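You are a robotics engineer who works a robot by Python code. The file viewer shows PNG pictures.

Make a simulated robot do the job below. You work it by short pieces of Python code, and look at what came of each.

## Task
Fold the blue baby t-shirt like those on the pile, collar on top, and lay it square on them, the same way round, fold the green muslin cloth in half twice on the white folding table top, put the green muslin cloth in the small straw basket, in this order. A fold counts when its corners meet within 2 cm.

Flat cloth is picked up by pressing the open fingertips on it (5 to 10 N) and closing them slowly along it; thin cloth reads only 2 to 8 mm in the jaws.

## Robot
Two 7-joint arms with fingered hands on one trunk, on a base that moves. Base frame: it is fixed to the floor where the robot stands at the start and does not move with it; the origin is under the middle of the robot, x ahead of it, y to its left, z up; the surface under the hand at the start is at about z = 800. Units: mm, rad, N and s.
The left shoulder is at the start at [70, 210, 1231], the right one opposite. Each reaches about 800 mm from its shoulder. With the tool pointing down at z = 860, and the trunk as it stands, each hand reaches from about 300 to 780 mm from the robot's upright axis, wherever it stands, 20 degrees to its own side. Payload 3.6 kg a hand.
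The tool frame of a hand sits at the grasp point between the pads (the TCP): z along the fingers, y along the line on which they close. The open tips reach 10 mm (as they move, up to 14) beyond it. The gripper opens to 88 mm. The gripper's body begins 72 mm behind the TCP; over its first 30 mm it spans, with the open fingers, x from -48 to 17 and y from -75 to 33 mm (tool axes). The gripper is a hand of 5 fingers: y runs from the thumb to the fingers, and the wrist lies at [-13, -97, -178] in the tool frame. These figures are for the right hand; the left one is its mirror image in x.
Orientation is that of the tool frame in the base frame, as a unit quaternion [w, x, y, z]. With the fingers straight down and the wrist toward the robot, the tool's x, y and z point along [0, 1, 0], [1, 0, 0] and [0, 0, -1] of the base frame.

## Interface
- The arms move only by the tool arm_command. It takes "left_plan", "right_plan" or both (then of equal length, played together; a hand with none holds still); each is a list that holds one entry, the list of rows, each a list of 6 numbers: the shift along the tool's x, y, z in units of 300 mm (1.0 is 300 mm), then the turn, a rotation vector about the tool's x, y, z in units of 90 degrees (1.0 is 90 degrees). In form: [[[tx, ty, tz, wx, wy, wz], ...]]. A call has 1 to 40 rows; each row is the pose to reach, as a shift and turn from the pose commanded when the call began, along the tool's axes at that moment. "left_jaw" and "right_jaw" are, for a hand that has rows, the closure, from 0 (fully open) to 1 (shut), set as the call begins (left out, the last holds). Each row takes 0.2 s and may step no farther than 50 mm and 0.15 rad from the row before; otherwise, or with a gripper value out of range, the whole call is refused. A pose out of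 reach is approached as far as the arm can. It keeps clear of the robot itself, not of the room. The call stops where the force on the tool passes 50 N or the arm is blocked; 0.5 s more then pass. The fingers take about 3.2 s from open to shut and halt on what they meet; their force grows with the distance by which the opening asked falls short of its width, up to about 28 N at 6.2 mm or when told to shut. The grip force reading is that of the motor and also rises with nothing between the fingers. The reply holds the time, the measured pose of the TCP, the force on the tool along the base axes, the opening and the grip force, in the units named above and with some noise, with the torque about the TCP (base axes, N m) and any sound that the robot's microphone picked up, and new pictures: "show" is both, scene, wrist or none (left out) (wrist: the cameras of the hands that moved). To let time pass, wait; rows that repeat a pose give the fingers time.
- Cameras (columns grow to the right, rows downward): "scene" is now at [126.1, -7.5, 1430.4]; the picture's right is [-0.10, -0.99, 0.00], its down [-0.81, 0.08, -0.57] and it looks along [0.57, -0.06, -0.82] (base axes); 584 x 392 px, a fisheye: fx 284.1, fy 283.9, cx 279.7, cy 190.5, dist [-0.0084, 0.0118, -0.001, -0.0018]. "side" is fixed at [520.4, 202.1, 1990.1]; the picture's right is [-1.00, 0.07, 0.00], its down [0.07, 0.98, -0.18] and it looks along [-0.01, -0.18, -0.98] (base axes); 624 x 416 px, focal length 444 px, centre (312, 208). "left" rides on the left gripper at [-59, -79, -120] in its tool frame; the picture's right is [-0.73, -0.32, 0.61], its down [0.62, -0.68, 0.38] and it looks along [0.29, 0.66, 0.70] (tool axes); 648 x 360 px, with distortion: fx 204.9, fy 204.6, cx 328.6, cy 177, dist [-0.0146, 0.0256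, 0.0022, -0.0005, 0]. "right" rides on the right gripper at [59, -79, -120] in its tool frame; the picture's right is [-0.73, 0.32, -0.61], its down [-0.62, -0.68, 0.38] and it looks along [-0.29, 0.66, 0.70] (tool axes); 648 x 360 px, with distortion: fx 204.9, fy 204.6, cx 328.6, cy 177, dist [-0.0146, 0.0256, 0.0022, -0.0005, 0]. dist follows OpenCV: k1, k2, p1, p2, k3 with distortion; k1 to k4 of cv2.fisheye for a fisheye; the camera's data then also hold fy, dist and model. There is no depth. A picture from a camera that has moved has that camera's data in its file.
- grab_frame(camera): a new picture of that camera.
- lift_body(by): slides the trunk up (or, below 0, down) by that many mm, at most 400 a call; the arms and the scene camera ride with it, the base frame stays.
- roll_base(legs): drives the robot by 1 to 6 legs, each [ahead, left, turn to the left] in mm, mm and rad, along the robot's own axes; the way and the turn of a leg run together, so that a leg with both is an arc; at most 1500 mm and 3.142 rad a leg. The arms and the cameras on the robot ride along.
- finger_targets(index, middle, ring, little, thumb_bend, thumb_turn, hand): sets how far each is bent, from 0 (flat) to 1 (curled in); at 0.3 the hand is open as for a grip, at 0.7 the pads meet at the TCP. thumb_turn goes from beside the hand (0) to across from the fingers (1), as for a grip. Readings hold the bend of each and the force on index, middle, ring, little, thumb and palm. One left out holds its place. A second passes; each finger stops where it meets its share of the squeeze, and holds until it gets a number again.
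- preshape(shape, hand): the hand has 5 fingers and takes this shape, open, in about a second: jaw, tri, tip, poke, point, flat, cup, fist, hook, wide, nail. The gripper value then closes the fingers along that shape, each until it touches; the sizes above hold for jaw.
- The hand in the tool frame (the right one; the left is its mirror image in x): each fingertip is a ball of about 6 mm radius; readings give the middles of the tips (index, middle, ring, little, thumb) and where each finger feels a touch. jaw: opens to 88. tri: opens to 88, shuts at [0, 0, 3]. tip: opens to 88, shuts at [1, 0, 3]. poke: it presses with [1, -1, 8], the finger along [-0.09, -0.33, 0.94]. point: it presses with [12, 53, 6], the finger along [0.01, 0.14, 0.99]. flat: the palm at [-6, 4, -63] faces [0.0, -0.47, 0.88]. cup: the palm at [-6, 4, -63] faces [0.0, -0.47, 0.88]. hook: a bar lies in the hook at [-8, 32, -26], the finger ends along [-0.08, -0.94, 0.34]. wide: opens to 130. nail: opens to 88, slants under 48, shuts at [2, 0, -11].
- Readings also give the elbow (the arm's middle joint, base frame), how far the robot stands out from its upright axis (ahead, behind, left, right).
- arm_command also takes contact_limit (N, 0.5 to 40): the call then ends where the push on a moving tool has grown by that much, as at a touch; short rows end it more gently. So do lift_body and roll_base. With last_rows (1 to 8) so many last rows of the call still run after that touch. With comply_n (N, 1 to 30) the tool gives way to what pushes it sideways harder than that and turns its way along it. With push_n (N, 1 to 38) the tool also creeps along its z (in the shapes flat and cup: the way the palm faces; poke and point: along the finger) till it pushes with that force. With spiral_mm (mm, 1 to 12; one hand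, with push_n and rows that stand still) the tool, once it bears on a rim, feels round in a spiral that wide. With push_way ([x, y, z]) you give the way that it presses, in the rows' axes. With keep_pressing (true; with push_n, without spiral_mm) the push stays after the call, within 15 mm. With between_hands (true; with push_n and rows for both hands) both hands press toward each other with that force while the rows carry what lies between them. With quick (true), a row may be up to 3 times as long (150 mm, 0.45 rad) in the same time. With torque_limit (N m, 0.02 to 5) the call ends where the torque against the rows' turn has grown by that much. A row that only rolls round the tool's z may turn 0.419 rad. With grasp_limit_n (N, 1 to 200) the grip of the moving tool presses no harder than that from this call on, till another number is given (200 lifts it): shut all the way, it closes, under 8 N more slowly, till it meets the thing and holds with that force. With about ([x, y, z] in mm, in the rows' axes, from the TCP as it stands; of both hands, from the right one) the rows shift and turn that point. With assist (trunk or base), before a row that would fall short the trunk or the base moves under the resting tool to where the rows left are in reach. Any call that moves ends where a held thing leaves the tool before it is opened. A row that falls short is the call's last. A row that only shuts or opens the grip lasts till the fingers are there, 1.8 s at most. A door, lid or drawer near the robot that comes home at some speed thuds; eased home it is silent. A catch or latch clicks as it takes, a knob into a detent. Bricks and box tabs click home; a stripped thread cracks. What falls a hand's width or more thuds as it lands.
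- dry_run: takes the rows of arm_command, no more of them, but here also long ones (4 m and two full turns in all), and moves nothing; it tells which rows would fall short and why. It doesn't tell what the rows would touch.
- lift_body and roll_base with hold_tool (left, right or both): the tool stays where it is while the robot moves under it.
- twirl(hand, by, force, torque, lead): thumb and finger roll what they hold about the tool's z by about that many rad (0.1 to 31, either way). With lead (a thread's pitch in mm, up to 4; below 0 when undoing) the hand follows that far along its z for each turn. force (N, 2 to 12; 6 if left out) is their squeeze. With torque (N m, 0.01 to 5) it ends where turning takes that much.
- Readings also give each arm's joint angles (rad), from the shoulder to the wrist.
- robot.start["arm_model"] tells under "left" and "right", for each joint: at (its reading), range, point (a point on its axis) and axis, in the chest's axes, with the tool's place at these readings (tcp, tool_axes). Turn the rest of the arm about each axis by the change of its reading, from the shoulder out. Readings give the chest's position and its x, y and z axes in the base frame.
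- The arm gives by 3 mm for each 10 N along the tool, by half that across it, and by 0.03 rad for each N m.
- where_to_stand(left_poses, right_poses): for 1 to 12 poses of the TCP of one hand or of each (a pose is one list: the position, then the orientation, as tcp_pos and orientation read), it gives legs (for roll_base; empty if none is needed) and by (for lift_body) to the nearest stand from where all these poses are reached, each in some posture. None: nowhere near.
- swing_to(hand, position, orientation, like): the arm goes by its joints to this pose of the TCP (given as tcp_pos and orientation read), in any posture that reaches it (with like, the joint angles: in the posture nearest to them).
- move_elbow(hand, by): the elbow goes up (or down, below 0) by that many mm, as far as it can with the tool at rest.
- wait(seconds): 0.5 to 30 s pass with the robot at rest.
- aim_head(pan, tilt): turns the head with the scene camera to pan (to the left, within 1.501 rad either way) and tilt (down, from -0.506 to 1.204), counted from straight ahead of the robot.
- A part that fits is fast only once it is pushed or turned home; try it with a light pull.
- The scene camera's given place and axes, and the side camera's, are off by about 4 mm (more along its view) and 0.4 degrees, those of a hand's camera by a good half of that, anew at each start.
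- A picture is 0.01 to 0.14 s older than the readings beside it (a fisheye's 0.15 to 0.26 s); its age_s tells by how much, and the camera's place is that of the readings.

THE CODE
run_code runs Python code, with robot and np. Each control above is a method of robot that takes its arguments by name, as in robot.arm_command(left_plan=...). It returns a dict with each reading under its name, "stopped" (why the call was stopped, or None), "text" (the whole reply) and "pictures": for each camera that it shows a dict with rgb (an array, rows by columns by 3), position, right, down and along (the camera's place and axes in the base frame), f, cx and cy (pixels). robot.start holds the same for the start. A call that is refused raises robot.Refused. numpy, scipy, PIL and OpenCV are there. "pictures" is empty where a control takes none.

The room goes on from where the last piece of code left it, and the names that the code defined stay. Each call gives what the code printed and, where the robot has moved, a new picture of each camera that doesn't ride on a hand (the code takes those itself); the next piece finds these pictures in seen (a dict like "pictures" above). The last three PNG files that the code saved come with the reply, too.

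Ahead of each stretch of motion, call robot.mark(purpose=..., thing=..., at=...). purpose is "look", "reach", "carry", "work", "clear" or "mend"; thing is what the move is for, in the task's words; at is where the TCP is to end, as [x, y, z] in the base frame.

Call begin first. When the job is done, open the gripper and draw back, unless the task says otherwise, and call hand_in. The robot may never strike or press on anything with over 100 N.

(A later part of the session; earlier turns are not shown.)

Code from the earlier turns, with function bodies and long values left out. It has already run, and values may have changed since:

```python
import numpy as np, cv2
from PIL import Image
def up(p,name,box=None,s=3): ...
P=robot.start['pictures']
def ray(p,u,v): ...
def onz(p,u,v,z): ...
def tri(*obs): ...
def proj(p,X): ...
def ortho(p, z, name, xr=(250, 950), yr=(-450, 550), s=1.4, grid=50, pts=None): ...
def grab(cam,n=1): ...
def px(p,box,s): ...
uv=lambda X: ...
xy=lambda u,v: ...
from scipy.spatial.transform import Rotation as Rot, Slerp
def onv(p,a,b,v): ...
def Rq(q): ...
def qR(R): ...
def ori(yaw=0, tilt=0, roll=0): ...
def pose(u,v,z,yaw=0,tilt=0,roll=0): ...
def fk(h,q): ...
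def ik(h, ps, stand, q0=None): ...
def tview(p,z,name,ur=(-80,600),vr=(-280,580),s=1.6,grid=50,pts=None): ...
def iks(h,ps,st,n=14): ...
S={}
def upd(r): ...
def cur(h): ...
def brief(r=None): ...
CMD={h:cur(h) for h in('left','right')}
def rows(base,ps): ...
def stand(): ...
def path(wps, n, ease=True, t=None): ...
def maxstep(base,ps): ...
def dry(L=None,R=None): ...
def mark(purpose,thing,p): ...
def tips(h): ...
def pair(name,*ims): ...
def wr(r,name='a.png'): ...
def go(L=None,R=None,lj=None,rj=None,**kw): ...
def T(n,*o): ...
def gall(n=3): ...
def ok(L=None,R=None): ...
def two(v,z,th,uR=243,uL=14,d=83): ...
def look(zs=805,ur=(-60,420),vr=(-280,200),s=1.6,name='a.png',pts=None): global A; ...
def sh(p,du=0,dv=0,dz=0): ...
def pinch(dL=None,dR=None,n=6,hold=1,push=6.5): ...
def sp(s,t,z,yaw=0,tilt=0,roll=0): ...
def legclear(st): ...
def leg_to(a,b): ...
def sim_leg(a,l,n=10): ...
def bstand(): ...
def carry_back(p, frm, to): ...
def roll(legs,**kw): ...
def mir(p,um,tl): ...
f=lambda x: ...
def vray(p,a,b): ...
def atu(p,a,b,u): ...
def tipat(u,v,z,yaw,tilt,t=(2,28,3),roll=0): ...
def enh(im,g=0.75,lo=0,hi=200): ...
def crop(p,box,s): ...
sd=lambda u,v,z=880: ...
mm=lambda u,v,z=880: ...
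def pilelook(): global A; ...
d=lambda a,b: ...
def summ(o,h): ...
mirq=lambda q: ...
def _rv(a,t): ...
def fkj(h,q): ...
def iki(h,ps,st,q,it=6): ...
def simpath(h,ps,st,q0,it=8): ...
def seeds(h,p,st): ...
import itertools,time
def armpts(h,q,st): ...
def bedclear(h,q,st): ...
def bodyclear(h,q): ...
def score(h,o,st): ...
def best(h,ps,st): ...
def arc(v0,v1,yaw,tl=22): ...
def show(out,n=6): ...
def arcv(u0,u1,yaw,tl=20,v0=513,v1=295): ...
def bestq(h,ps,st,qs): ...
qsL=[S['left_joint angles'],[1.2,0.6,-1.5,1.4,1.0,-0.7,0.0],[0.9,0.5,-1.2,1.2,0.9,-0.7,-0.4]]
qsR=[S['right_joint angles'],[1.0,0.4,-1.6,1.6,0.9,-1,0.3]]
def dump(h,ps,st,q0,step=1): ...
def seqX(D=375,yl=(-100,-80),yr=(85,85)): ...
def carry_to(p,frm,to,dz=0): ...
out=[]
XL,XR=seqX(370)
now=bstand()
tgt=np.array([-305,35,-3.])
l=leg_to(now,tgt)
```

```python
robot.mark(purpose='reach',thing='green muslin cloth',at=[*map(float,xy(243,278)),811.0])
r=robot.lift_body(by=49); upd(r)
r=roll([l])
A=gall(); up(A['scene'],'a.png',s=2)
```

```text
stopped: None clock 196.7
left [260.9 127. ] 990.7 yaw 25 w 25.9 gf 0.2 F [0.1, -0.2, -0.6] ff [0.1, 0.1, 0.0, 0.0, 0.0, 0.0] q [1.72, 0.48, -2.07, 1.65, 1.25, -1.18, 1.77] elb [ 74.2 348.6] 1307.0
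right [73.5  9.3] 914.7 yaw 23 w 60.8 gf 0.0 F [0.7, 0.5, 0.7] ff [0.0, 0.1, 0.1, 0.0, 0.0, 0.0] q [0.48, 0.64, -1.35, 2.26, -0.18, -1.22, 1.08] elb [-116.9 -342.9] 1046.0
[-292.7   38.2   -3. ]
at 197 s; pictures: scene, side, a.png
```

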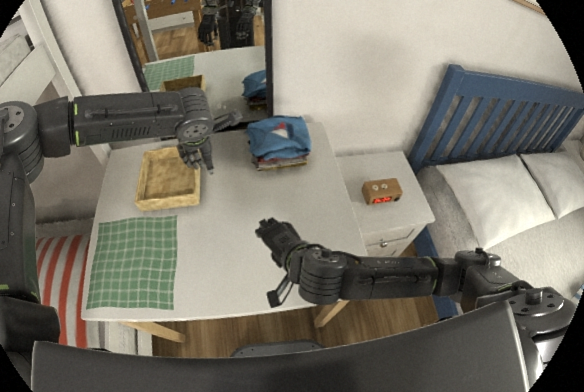

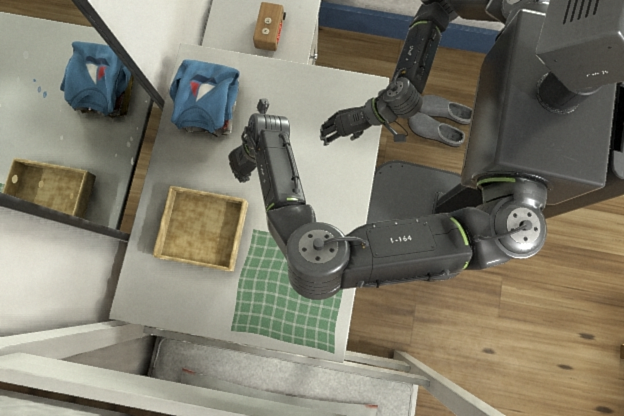

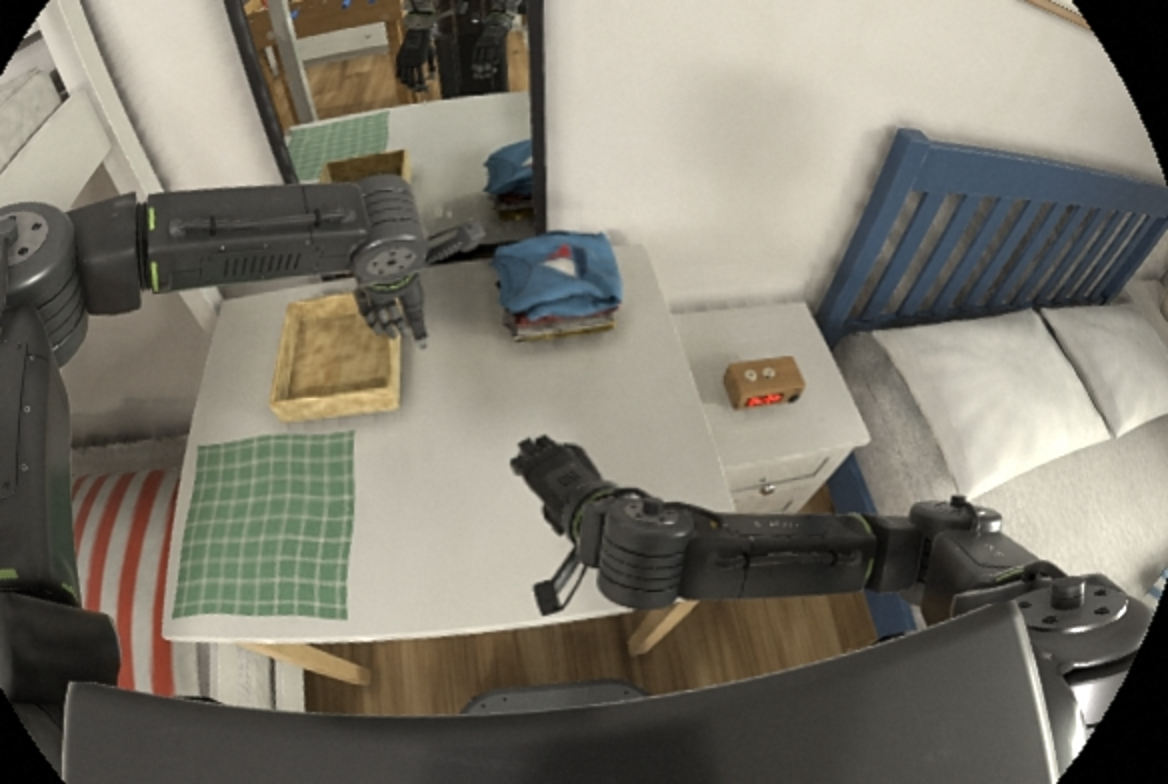

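```python
A={k:grab(k,8) for k in ('scene','side','left','right')}
ur=(-60,330); vr=(170,570)
pair('a.png',enh(tview(A['scene'],802,None,ur,vr,2),0.9,0,230),enh(tview(A['left'],802,None,ur,vr,2),0.9,0,230))
st=(*bstand(),float(S['chest position'][2])); print(st)
aL=pose(243,276,835,-100); aR=pose(3,283,835,88)
PL=path([CMD['left'],pose(250,225,930,-45,-4),sh(aL,0,0,25),aL],18); PR=path([CMD['right'],pose(25,200,885,65,5),sh(aR,0,0,15),aR],18)
dump('left',PL,st,S['left_joint angles'],3); dump('right',PR,st,S['right_joint angles'],3); print(ok(PL,PR))
```

```text
(np.float64(-292.7), np.float64(38.2), np.float64(-2.9545393617636226), 1277.6)
0 [260. 134. 988.] [ 1.72  0.51 -2.08  1.66  1.22 -1.14  1.71] 0 [  71.  357. 1306.] 145
3 [257. 162. 975.] [ 1.72  0.64 -2.13  1.74  1.11 -0.94  1.44] 0 [  54.  394. 1302.] 108
6 [254. 196. 954.] [ 1.71  0.78 -2.21  1.75  1.11 -0.63  0.96] 0 [  30.  430. 1294.] 72
9 [249. 229. 926.] [ 1.69  0.84 -2.31  1.62  1.74 -0.34 -0.16] 0 [  18.  446. 1285.] 56
12 [245. 261. 902.] [ 1.36  0.9  -1.91  1.36  2.21 -0.72 -1.21] 0 [   2.  457. 1226.] 45
15 [243. 275. 870.] [ 1.23  0.78 -1.79  1.05  2.33 -1.02 -1.71] 0 [  17.  428. 1193.] 74
0 [ 71.  20. 914.] [ 0.49  0.62 -1.36  2.25 -0.15 -1.2   1.06] 0 [-113. -336. 1046.] 585
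3 [ 59.  67. 910.] [ 0.56  0.51 -1.42  2.18 -0.04 -1.18  0.94] 0 [ -90. -306. 1041.] 552
6 [ 44. 126. 901.] [ 0.65  0.35 -1.49  2.05  0.12 -1.12  0.8 ] 0 [ -59. -263. 1042.] 508
9 [ 28. 187. 888.] [ 0.75  0.18 -1.57  1.86  0.35 -1.01  0.61] 0 [ -29. -211. 1053.] 457
12 [ 12. 248. 874.] [ 0.83 -0.03 -1.65  1.61  0.58 -0.9   0.39] 0 [ -10. -149. 1070.] 400
15 [  3. 282. 855.] [ 0.88 -0.18 -1.71  1.38  0.82 -0.8   0.13] 0 [  -7. -104. 1085.] 367
step left (np.float64(23.0), 0.163)
False
at 197 s; pictures: scene, side, a.png
```

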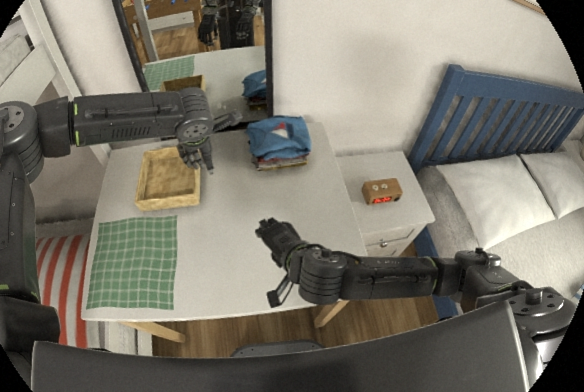

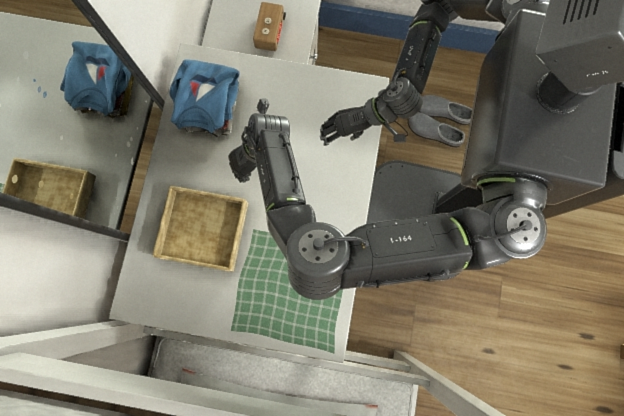

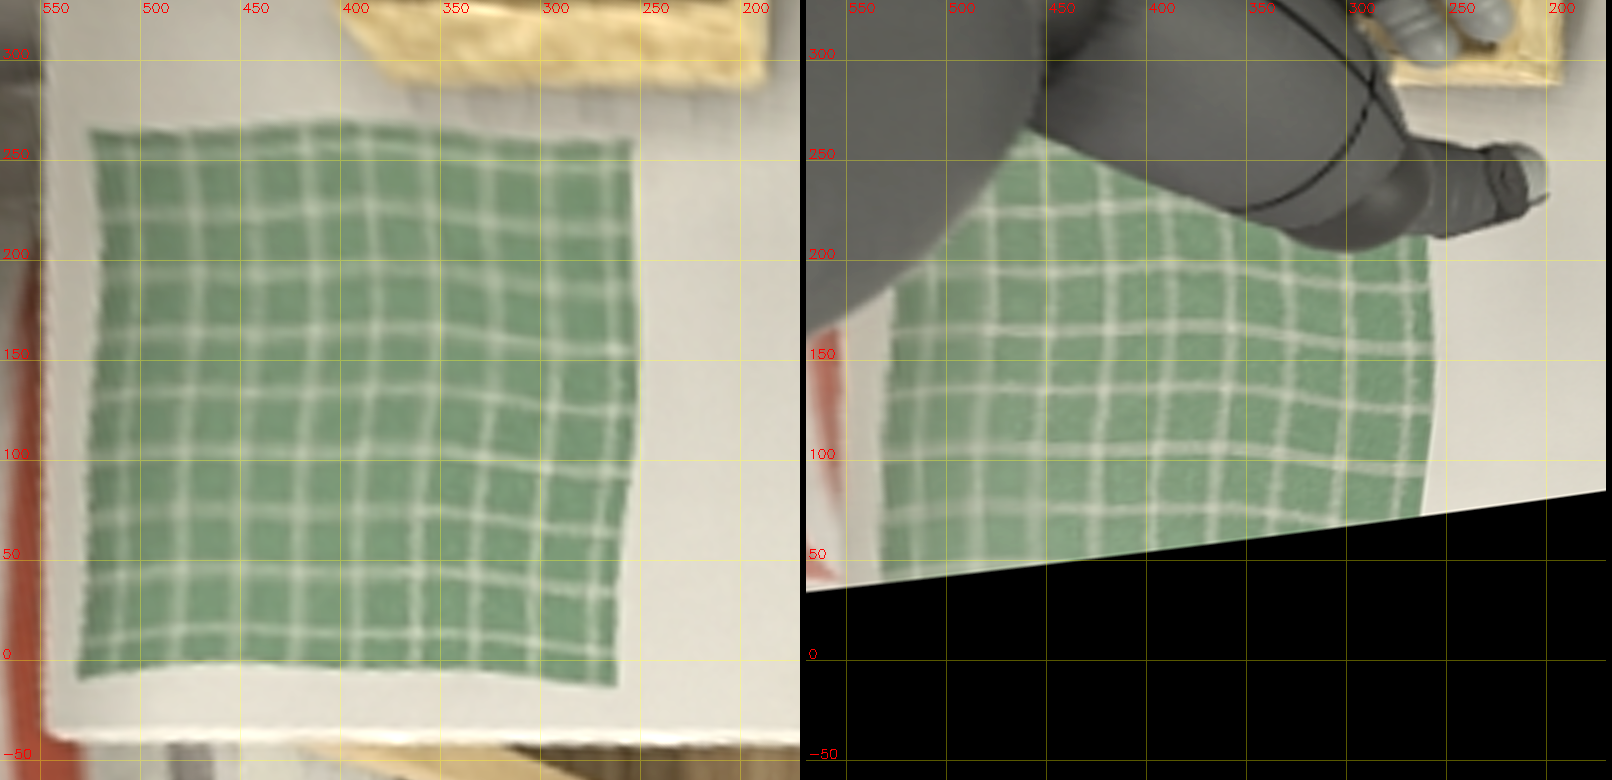

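```python
aL=pose(244,284,819,-100); aR=pose(2,292,819,88)
PL=path([CMD['left'],pose(248,170,940,-55,-4),pose(243,265,885,-95),sh(aL,0,0,25),aL],24,t=[0,10,17.5,21.5,24]); PR=path([CMD['right'],pose(25,200,885,65,5),sh(aR,0,0,22),aR],24,t=[0,12,21,24])
o=simpath('left',PL,st,S['left_joint angles']); print(summ(o,'left'),score('left',o,st)); o=simpath('right',PR,st,S['right_joint angles']); print(summ(o,'right'),score('right',o,st))
print(ok(PL,PR))
```

```text
err 0 marg 0.27(j6) elb v 352..447 z 1154..1306 u 11..73 (np.float64(0.2730353634641889), np.float64(55.40937933645699), np.float64(204.2402233681604))
err 0 marg 0.16(j2) elb v -336..-85 z 1039..1084 u -113..-12 (np.float64(0.158614336857606), np.float64(361.16062917508077), np.float64(73.84185960786314))
step left (np.float64(21.9), 0.175)
False
at 197 s; pictures: scene, side
```

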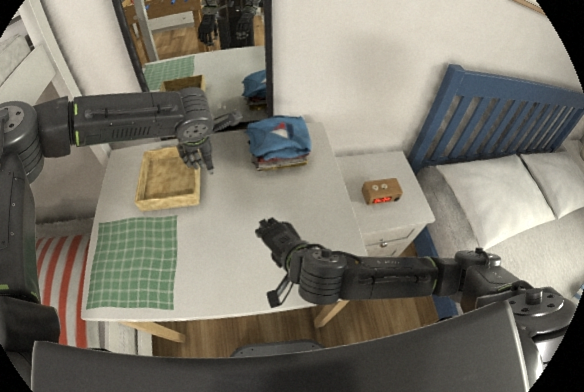

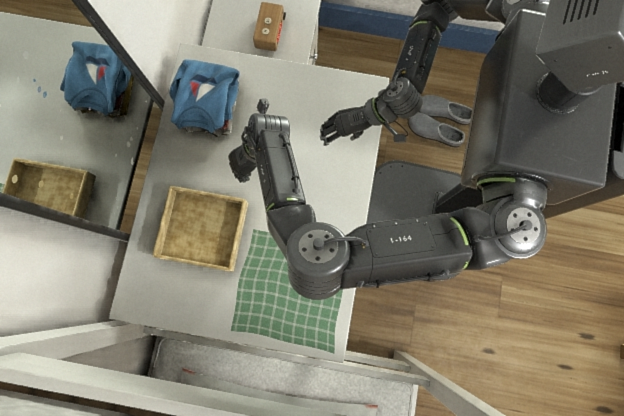

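```python
PL=path([CMD['left'],pose(248,170,935,-55,-4),pose(242,262,885,-95),sh(aL,0,0,36)],22,t=[0,12.5,19,22]); PR=path([CMD['right'],pose(25,200,885,65,5),sh(aR,0,0,25)],22,t=[0,13,22])
if ok(PL,PR):
    mark('reach','green muslin cloth',aL)
    r=go(PL,PR,0.66,0.66); print(tips('left'),tips('right'))
    A={k:grab(k,4) for k in ('scene','side','left','right')}
    pair('a.png',enh(tview(A['left'],802,None,(170,330),(200,360),4,grid=20),0.9,0,230),enh(tview(A['right'],802,None,(-70,90),(200,360),4,grid=20),0.9,0,230))
    pair('b.png',enh(crop(A['scene'],(100,130,260,320),4),0.9,0,230),enh(crop(A['side'],(160,150,380,340),4),0.9,0,230))
```

```text
stopped: None clock 202.5
left [245.1 283.6] 854.0 yaw -100 w 30.0 gf 0.0 F [0.0, 0.3, -0.1] ff [0.1, 0.1, 0.0, 0.0, 0.1, 0.1] q [1.15, 0.74, -1.68, 0.94, 2.27, -1.12, -1.82] elb [ 18.8 417.2] 1175.0
right [  2.7 292.3] 843.6 yaw 88 w 29.5 gf 0.1 F [0.4, -0.2, 0.7] ff [0.1, 0.0, 0.0, 0.0, 0.0, 0.0] q [0.77, -0.22, -1.62, 1.3, 0.8, -0.85, -0.03] elb [-28.  -93.7] 1065.0
[[236.6 264.  851.2]
 [250.2 261.2 851.1]
 [264.3 258.8 853.2]
 [277.3 255.4 863.8]
 [249.1 304.8 853.3]] [[ -1.9 313.1 840.7]
 [ 12.2 313.4 839.7]
 [ 26.7 312.3 844.2]
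 [ 38.4 313.9 853.5]
 [  1.7 269.9 840.8]]
at 203 s; pictures: scene, side, a.png, b.png
```

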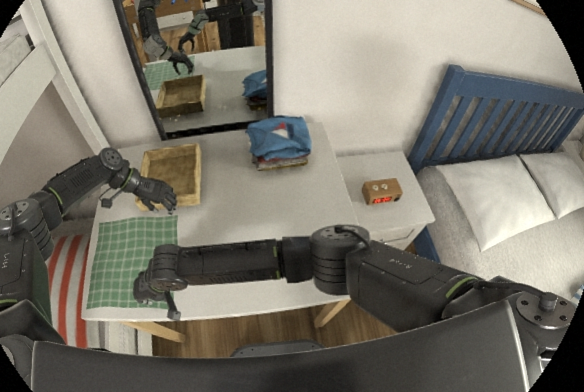

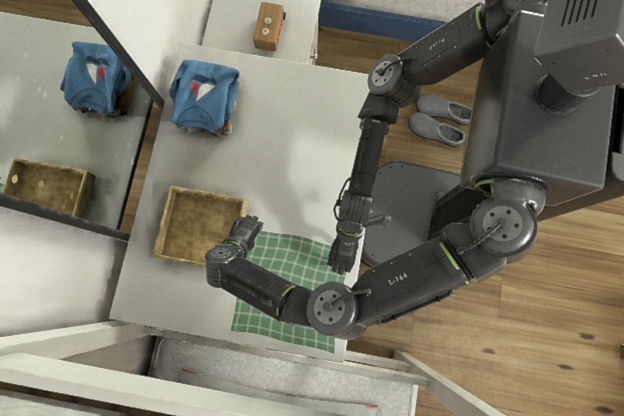

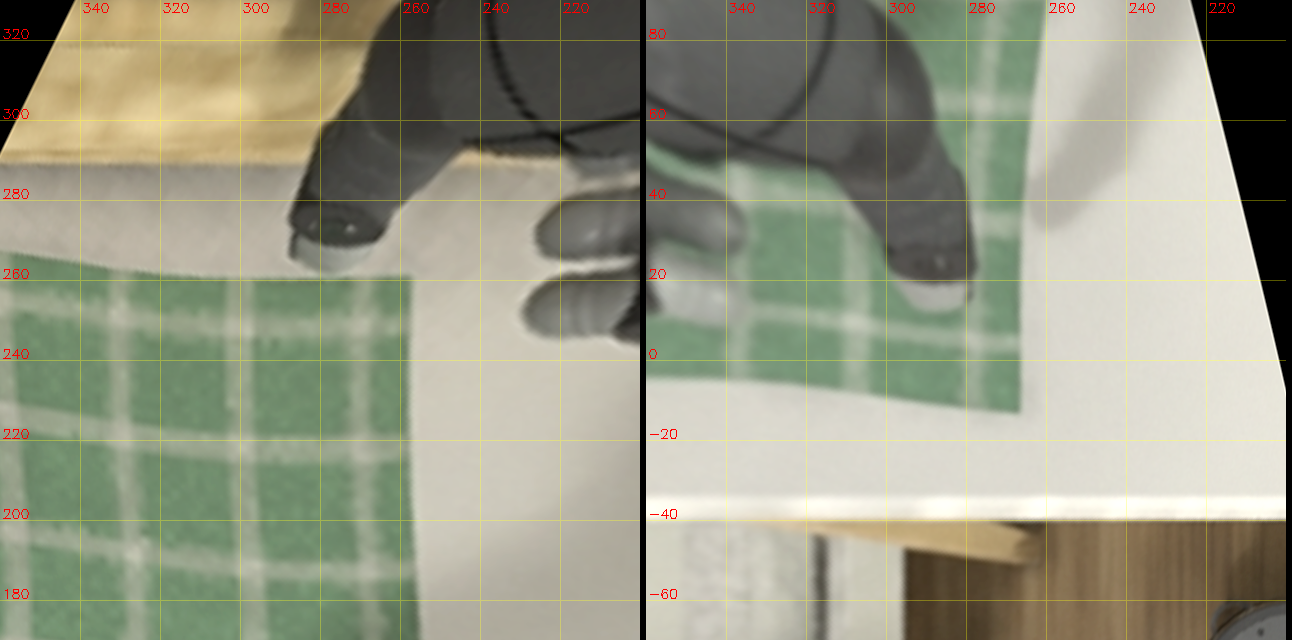

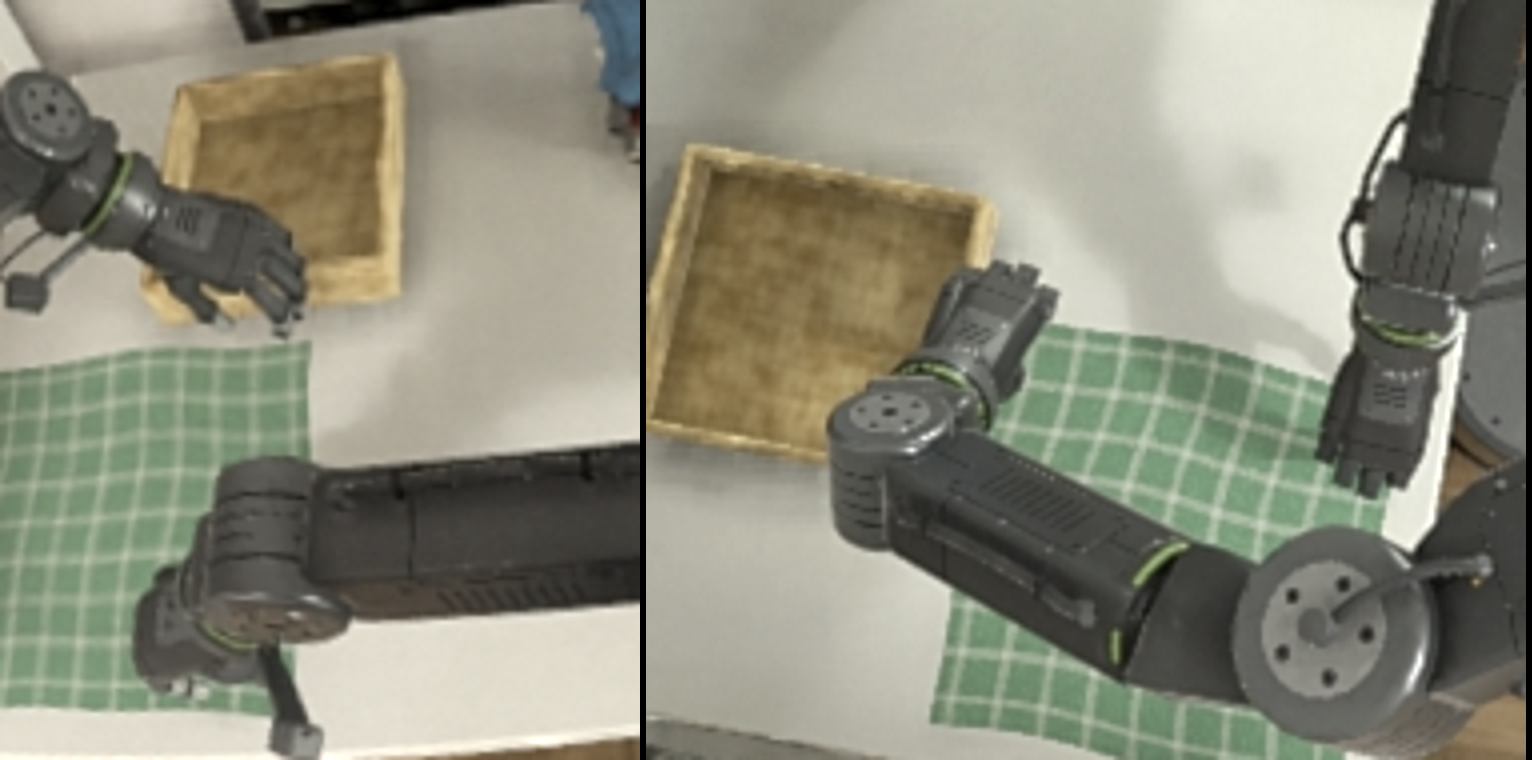

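```python
aL=pose(243,284,816,-100,2); aR=pose(3,293,816,88)
PL=path([CMD['left'],aL],5); PR=path([CMD['right'],aR],5)
r=go(PL,PR,0.66,0.66)
r=go([CMD['left']]*3,[CMD['right']]*3,0.66,0.66,push_n=6.5); print(tips('left'),tips('right'))
wr(None,'a.png')
```

```text
stopped: None clock 204.2
left [244.5 283.6] 815.1 yaw -100 w 30.0 gf 0.1 F [-0.3, 0.2, 0.1] ff [0.0, 0.0, 0.0, 0.0, 0.0, 0.0] q [1.05, 0.63, -1.62, 0.71, 2.31, -1.17, -1.96] elb [ 23.  388.3] 1145.0
right [  4.1 293.3] 815.7 yaw 88 w 29.5 gf 0.1 F [0.4, 0.1, 1.0] ff [0.0, 0.0, 0.0, 0.0, 0.1, 0.0] q [0.73, -0.24, -1.64, 1.19, 0.81, -0.78, -0.09] elb [-38.  -86.9] 1059.0
left off the last row by 5.4
right off the last row by 3.8
stopped: None clock 205.2
left [243.7 283. ] 810.7 yaw -100 w 30.5 gf 0.1 F [0.5, 0.3, 5.8] ff [0.0, 0.0, 0.1, 0.0, 0.5, 0.0] q [1.04, 0.61, -1.62, 0.68, 2.31, -1.17, -1.97] elb [ 23.9 384.5] 1141.0
right [  3.6 293.1] 812.2 yaw 88 w 29.5 gf 0.1 F [0.6, 0.2, 1.0] ff [0.1, 0.0, 0.1, 0.0, 0.1, 0.1] q [0.72, -0.24, -1.64, 1.17, 0.81, -0.77, -0.1] elb [-39.2 -86.2] 1059.0
[[235.2 263.4 808.6]
 [248.8 260.6 808.5]
 [262.9 258.2 810.5]
 [276.  255.1 821.1]
 [247.7 304.2 809.3]] [[ -1.  313.9 809.3]
 [ 13.1 314.2 808.3]
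 [ 27.6 313.1 812.8]
 [ 39.3 314.7 822.1]
 [  2.6 270.8 809.4]]
at 205 s; pictures: scene, side, a.png
```

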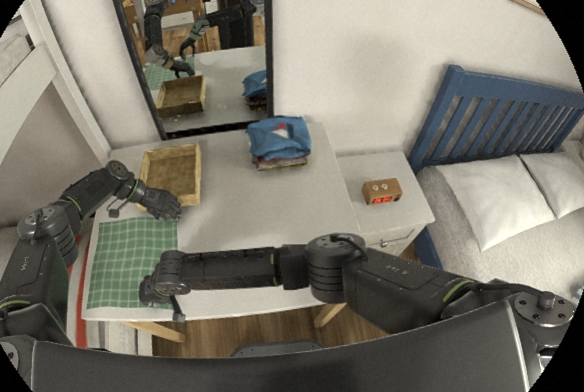

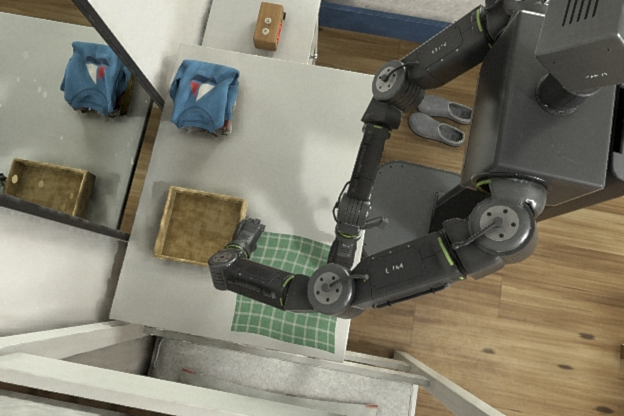

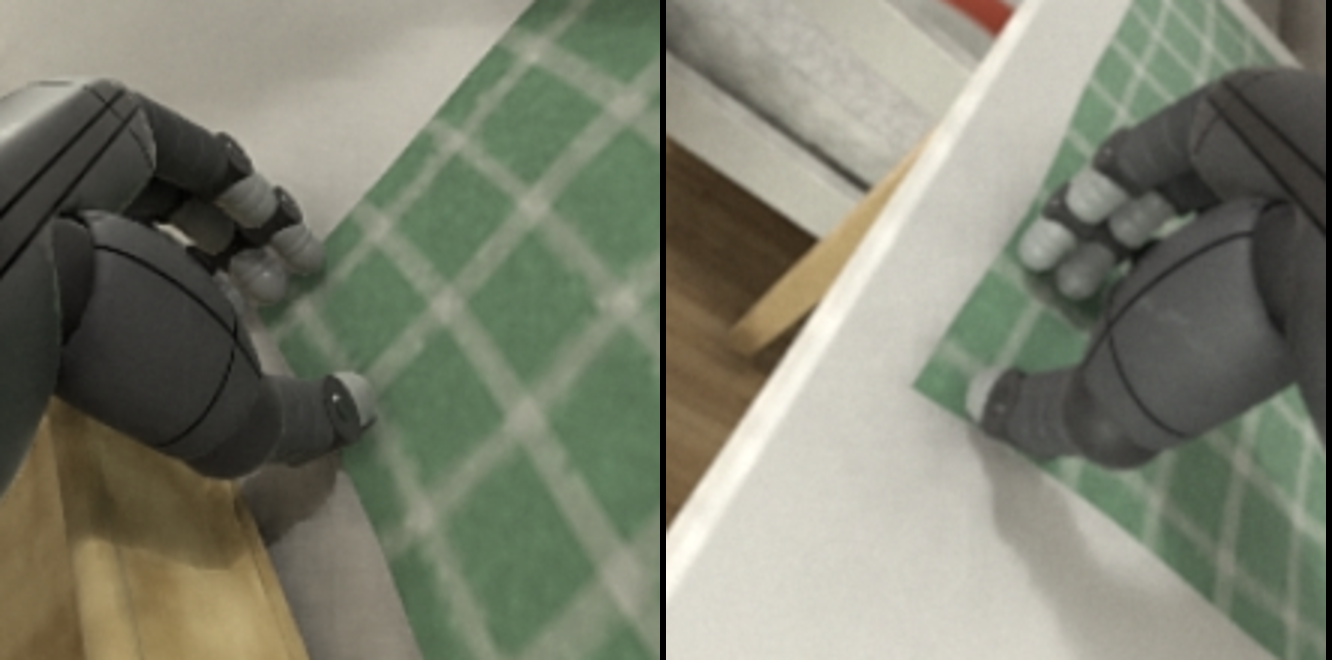

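```python
r=go([CMD['left']]*3,[CMD['right']]*3,0.66,0.66,push_n=6.5)
if S['right_force'][2]>4 and S['left_force'][2]>4:
    r=pinch((2,12,0),(0,12,0)); print(tips('left'),tips('right'))
wr(None,'a.png')
```

```text
stopped: None clock 206.2
left [243.8 283. ] 810.7 yaw -100 w 30.4 gf 0.1 F [0.5, 0.0, 7.6] ff [0.1, 0.0, 0.0, 0.1, 0.6, 0.0] q [1.04, 0.61, -1.62, 0.68, 2.31, -1.17, -1.97] elb [ 24.2 383.5] 1141.0
right [  3.5 293.2] 810.2 yaw 88 w 29.8 gf 0.1 F [-0.1, 0.7, 4.5] ff [0.0, 0.1, 0.0, 0.0, 0.0, 0.0] q [0.72, -0.24, -1.64, 1.16, 0.82, -0.76, -0.11] elb [-39.4 -85.2] 1058.0
['the right upper arm leant on something, up to 66 N', 'hardest press of base, trunk or arm so far: 61 N', 'stops so far: 1', 'stopped in row 7 (left hand): the arm was blocked (hand on something outside); the commanded pose is now the measured one']
stopped: stopped in row 7 (left hand): the arm was blocked (hand on something outside); the commanded pose is now the measured one clock 208.1
left [246.4 294.1] 811.1 yaw -100 w 0.0 gf 3.1 F [-1.5, 0.4, 3.2] ff [0.0, 0.0, 0.0, 0.4, 0.1, 0.0] q [1.03, 0.6, -1.6, 0.61, 2.32, -1.21, -2.01] elb [ 25.4 378.6] 1140.0
right [  4.3 302.8] 811.1 yaw 88 w 0.0 gf 2.5 F [1.3, -0.6, 2.6] ff [0.1, 0.0, 0.0, 0.0, 0.0, 0.1] q [0.72, -0.28, -1.64, 1.12, 0.83, -0.76, -0.12] elb [-42.1 -74.5] 1061.0
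[[240.6 291.3 807.6]
 [256.9 291.9 807.2]
 [268.5 291.2 810.9]
 [281.5 288.3 820.3]
 [247.  296.8 807.8]] [[ -0.6 305.6 807.6]
 [ 14.3 304.4 806.7]
 [ 28.4 300.4 811.6]
 [ 40.4 302.8 821.6]
 [  5.3 294.8 806.6]]
at 208 s; hardest press of base, trunk or arm so far: 61 N; pictures: scene, side, a.png
```

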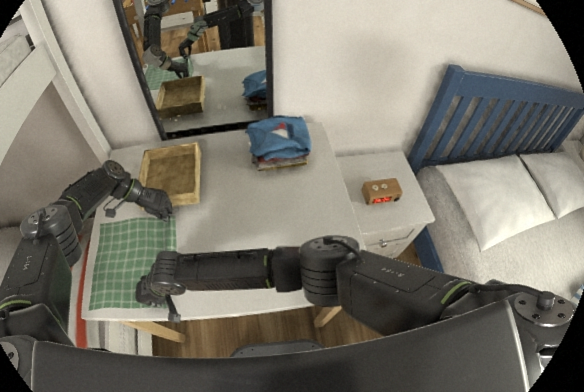

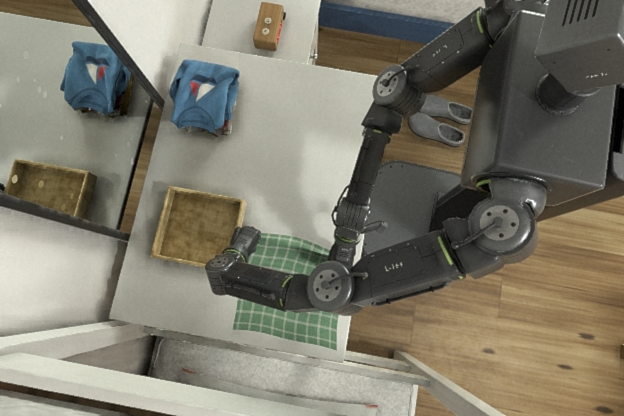

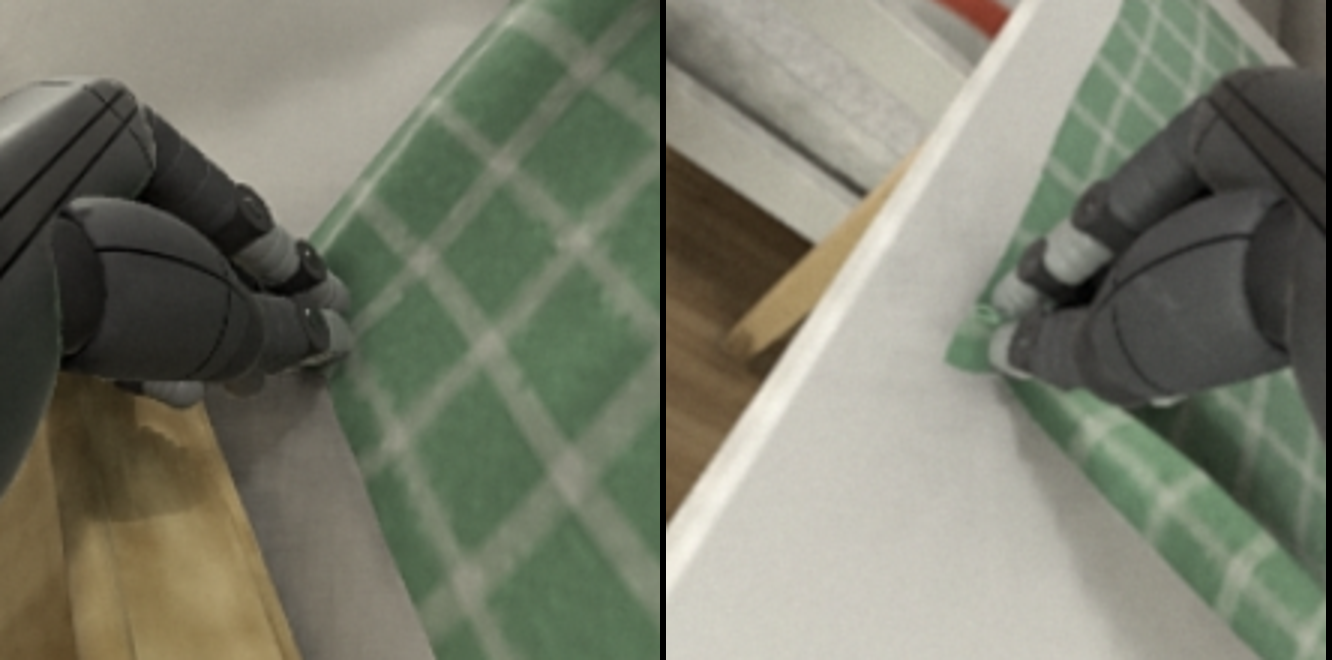

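```python
print(r['text'])
A={k:grab(k,6) for k in ('scene','side','left','right')}
pair('a.png',enh(crop(A['left'],(280,140,400,280),6),0.7,0,190),enh(crop(A['right'],(260,160,380,300),6),0.8,0,220))
pair('b.png',enh(tview(A['side'],802,None,(-60,520),(150,570),1.6),0.9,0,240),enh(tview(P['side'],802,None,(-60,520),(150,570),1.6),0.9,0,240))
Image.fromarray(enh(crop(A['side'],(350,0,624,260),4),0.7,0,220)).save('c.png')
```

```text
clock: 208.1
left_tcp_pos: [661.7, 62.1, 811.1]
left_orientation: [0.017, 0.978, -0.209, -0.005]
left_force: [-1.5, 0.4, 3.2]
left_wrist_torque: [-0.02, 0.04, -0.02]
left_width: 0.0
left_gripper_force: 3.1
left_shape: jaw
left_bend: [0.67, 0.71, 0.72, 0.72, 0.7, 1.0]
left_finger forces: [0.0, 0.0, 0.0, 0.4, 0.1, 0.0]
left_fingertips: [[-5.2, 3.6, 3.6], [10.7, 0.2, 3.9], [22.3, -1.0, 0.1], [35.5, -0.1, -9.3], [0.1, -2.9, 3.2]]
left_touch: [-, -, -, [49.0, 11.4, -38.4], -]
left_joint angles: [1.035, 0.597, -1.6, 0.609, 2.316, -1.213, -2.012]
left_elbow: [468.0, 198.0, 1140.0]
right_tcp_pos: [429.0, 129.6, 811.1]
right_orientation: [-0.001, 0.14, 0.99, -0.001]
right_force: [1.3, -0.6, 2.6]
right_wrist_torque: [-0.04, 0.15, 0.05]
right_width: 0.0
right_gripper_force: 2.5
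right_shape: jaw
right_bend: [0.69, 0.71, 0.72, 0.72, 0.7, 1.0]
right_finger forces: [0.1, 0.0, 0.0, 0.0, 0.0, 0.1]
right_fingertips: [[5.0, 2.6, 3.5], [-10.0, 2.0, 4.4], [-24.2, -1.6, -0.5], [-36.1, 1.2, -10.6], [-1.3, -7.9, 4.5]]
right_joint angles: [0.719, -0.279, -1.637, 1.115, 0.826, -0.756, -0.124]
right_elbow: [292.0, -225.0, 1061.0]
left joints allow a turn about the tool's z of: [0.175, -1.047]
right joints allow a turn about the tool's z of: [0.175, 0.0]
the right upper arm leant on something, up to 66 N
trunk travel left (down, up): [-814.0, 126.0]
robot x, y, heading: [76.5, -54.6, -0.298]
stands out: [600.0, 270.0, 440.0, 280.0]
chest position: [77.5, -55.1, 1278.0]
chest axes: [[0.9562, -0.2927, -0.0019], [0.2927, 0.9562, -0.0013], [0.0022, 0.0007, 1.0]]
head pan, tilt: [-0.103, 0.956]
hardest press of base, trunk or arm so far: 61 N
stops so far: 1
stopped in row 7 (left hand): the arm was blocked (hand on something outside); the commanded pose is now the measured one
at 211 s; hardest press of base, trunk or arm so far: 61 N; pictures: a.png, b.png, c.png
```

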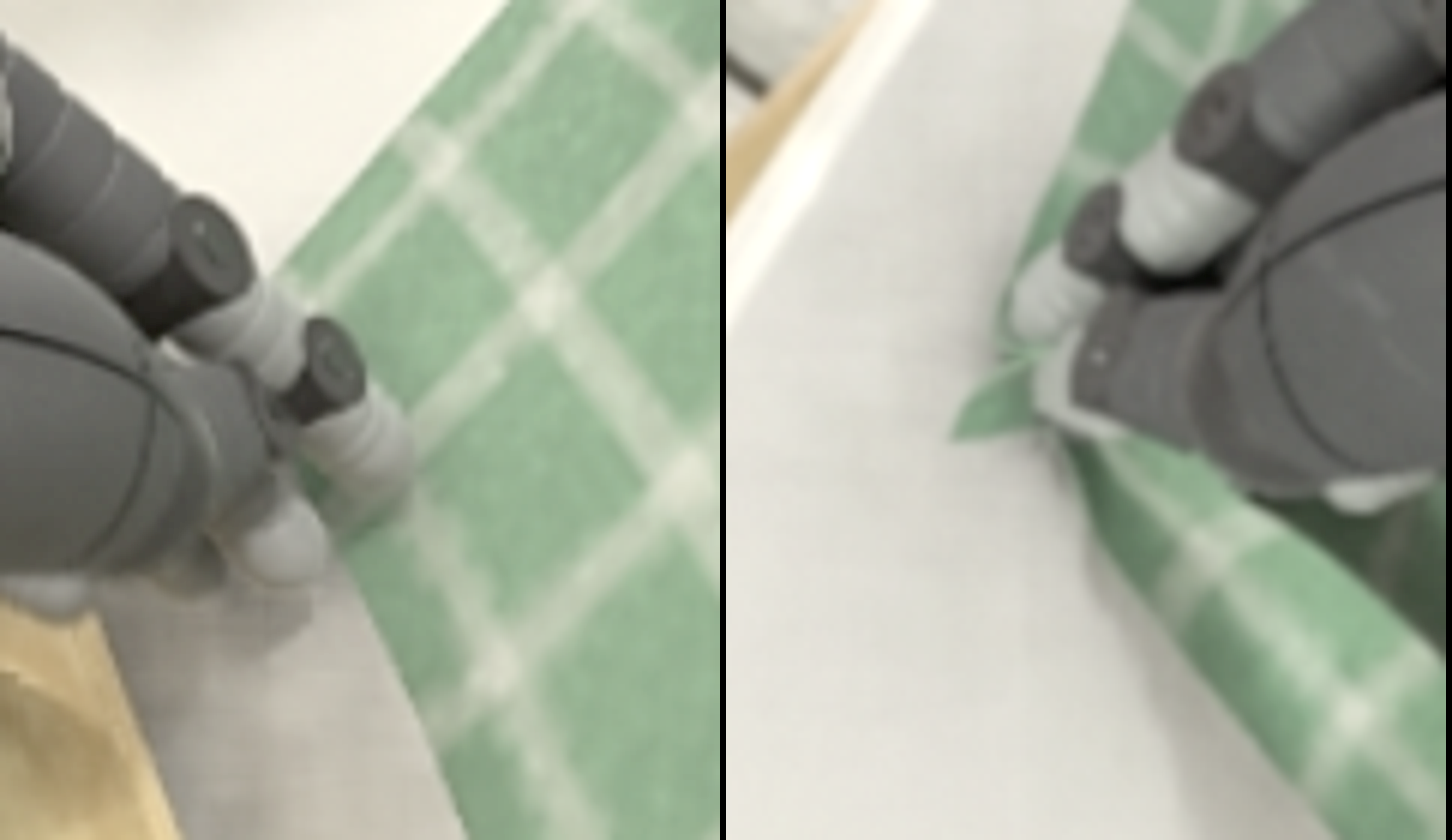

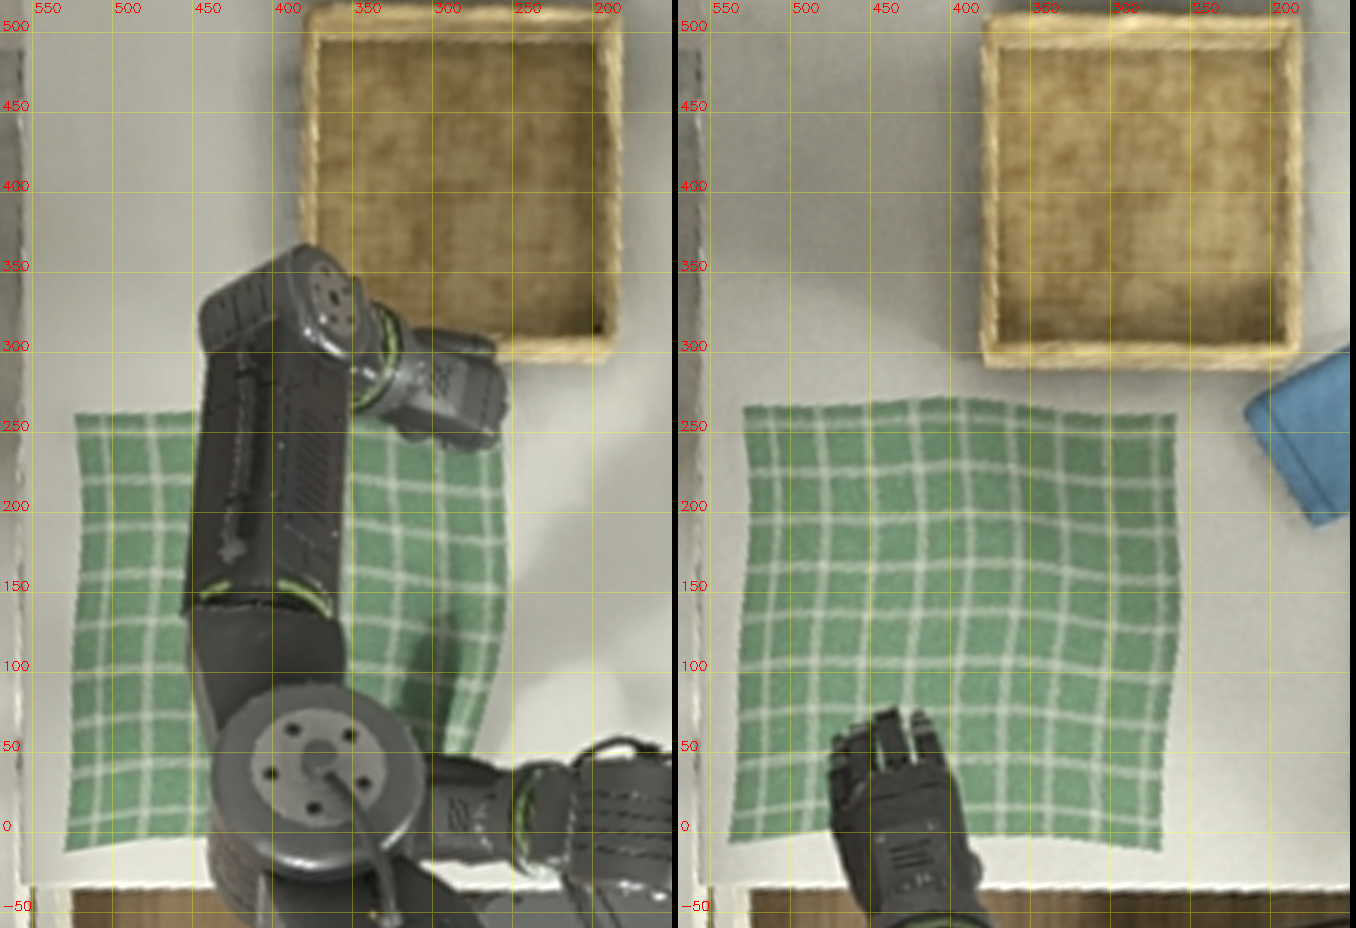

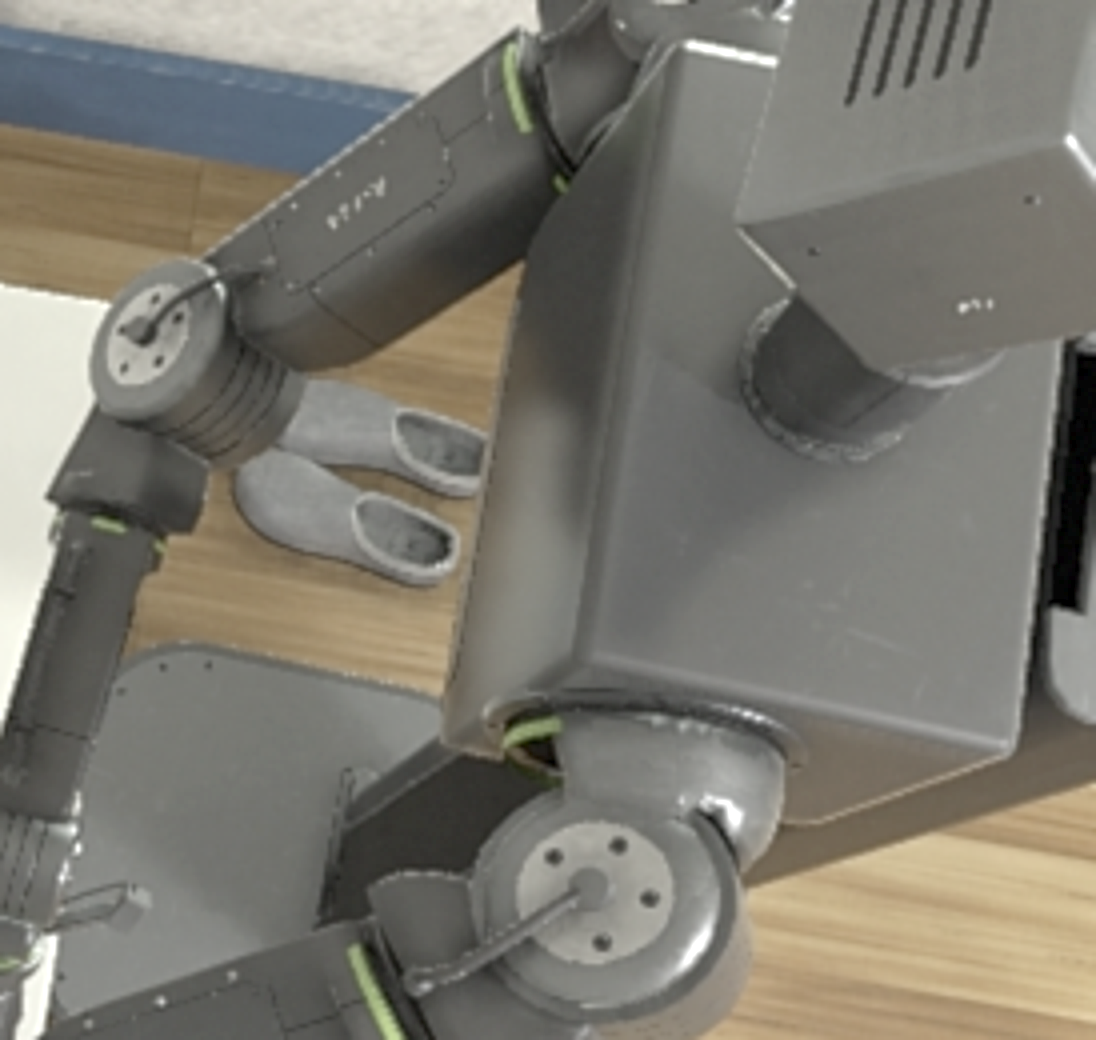

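```python
cL=CMD['left']; cR=CMD['right']
aL=pose(236,282,817,-100,-0.5)
PL=path([cL,pose(241,290,822,-100,1),pose(236,283,822,-100,-0.5),aL],8,t=[0,3,6,8]); PR=path([cR,sh(cR,0,-12,4)],4); PR+=[PR[-1]]*4
mark('mend','green muslin cloth',aL)
if ok(PL,PR):
    r=go(PL,PR,0.66,1.0); print(tips('left'),tips('right'))
    A={k:grab(k,4) for k in ('left','right')}
    pair('a.png',enh(tview(A['left'],802,None,(170,330),(200,360),4,grid=20,pts=tips('left')),0.9,0,230),enh(crop(A['right'],(240,140,400,300),4),0.8,0,220))
```

```text
['the right upper arm leant on something, up to 17 N', 'hardest press of base, trunk or arm so far: 61 N', 'stops so far: 1']
stopped: None clock 212.9
left [236.  281.7] 816.4 yaw -100 w 30.7 gf 0.0 F [0.3, 0.2, -0.3] ff [0.0, 0.0, 0.0, 0.1, 0.0, 0.0] q [1.06, 0.69, -1.63, 0.86, 2.24, -1.09, -1.87] elb [ 15.7 405.1] 1151.0
right [  3.9 291. ] 814.5 yaw 88 w 0.0 gf 27.9 F [0.6, 0.1, 0.0] ff [0.0, 0.0, 0.0, 0.1, 0.0, 0.1] q [0.72, -0.23, -1.63, 1.2, 0.8, -0.78, -0.1] elb [-38.4 -89.1] 1058.0
[[227.3 261.9 812.4]
 [241.7 259.6 814. ]
 [254.6 255.2 816.1]
 [267.5 253.1 826. ]
 [240.3 303.6 814.9]] [[ -2.3 291.8 811.5]
 [ 13.9 292.2 809.8]
 [ 28.1 288.5 815. ]
 [ 40.1 290.9 825. ]
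 [  6.  285.7 811.4]]
at 213 s; hardest press of base, trunk or arm so far: 61 N; pictures: scene, side, a.png
```

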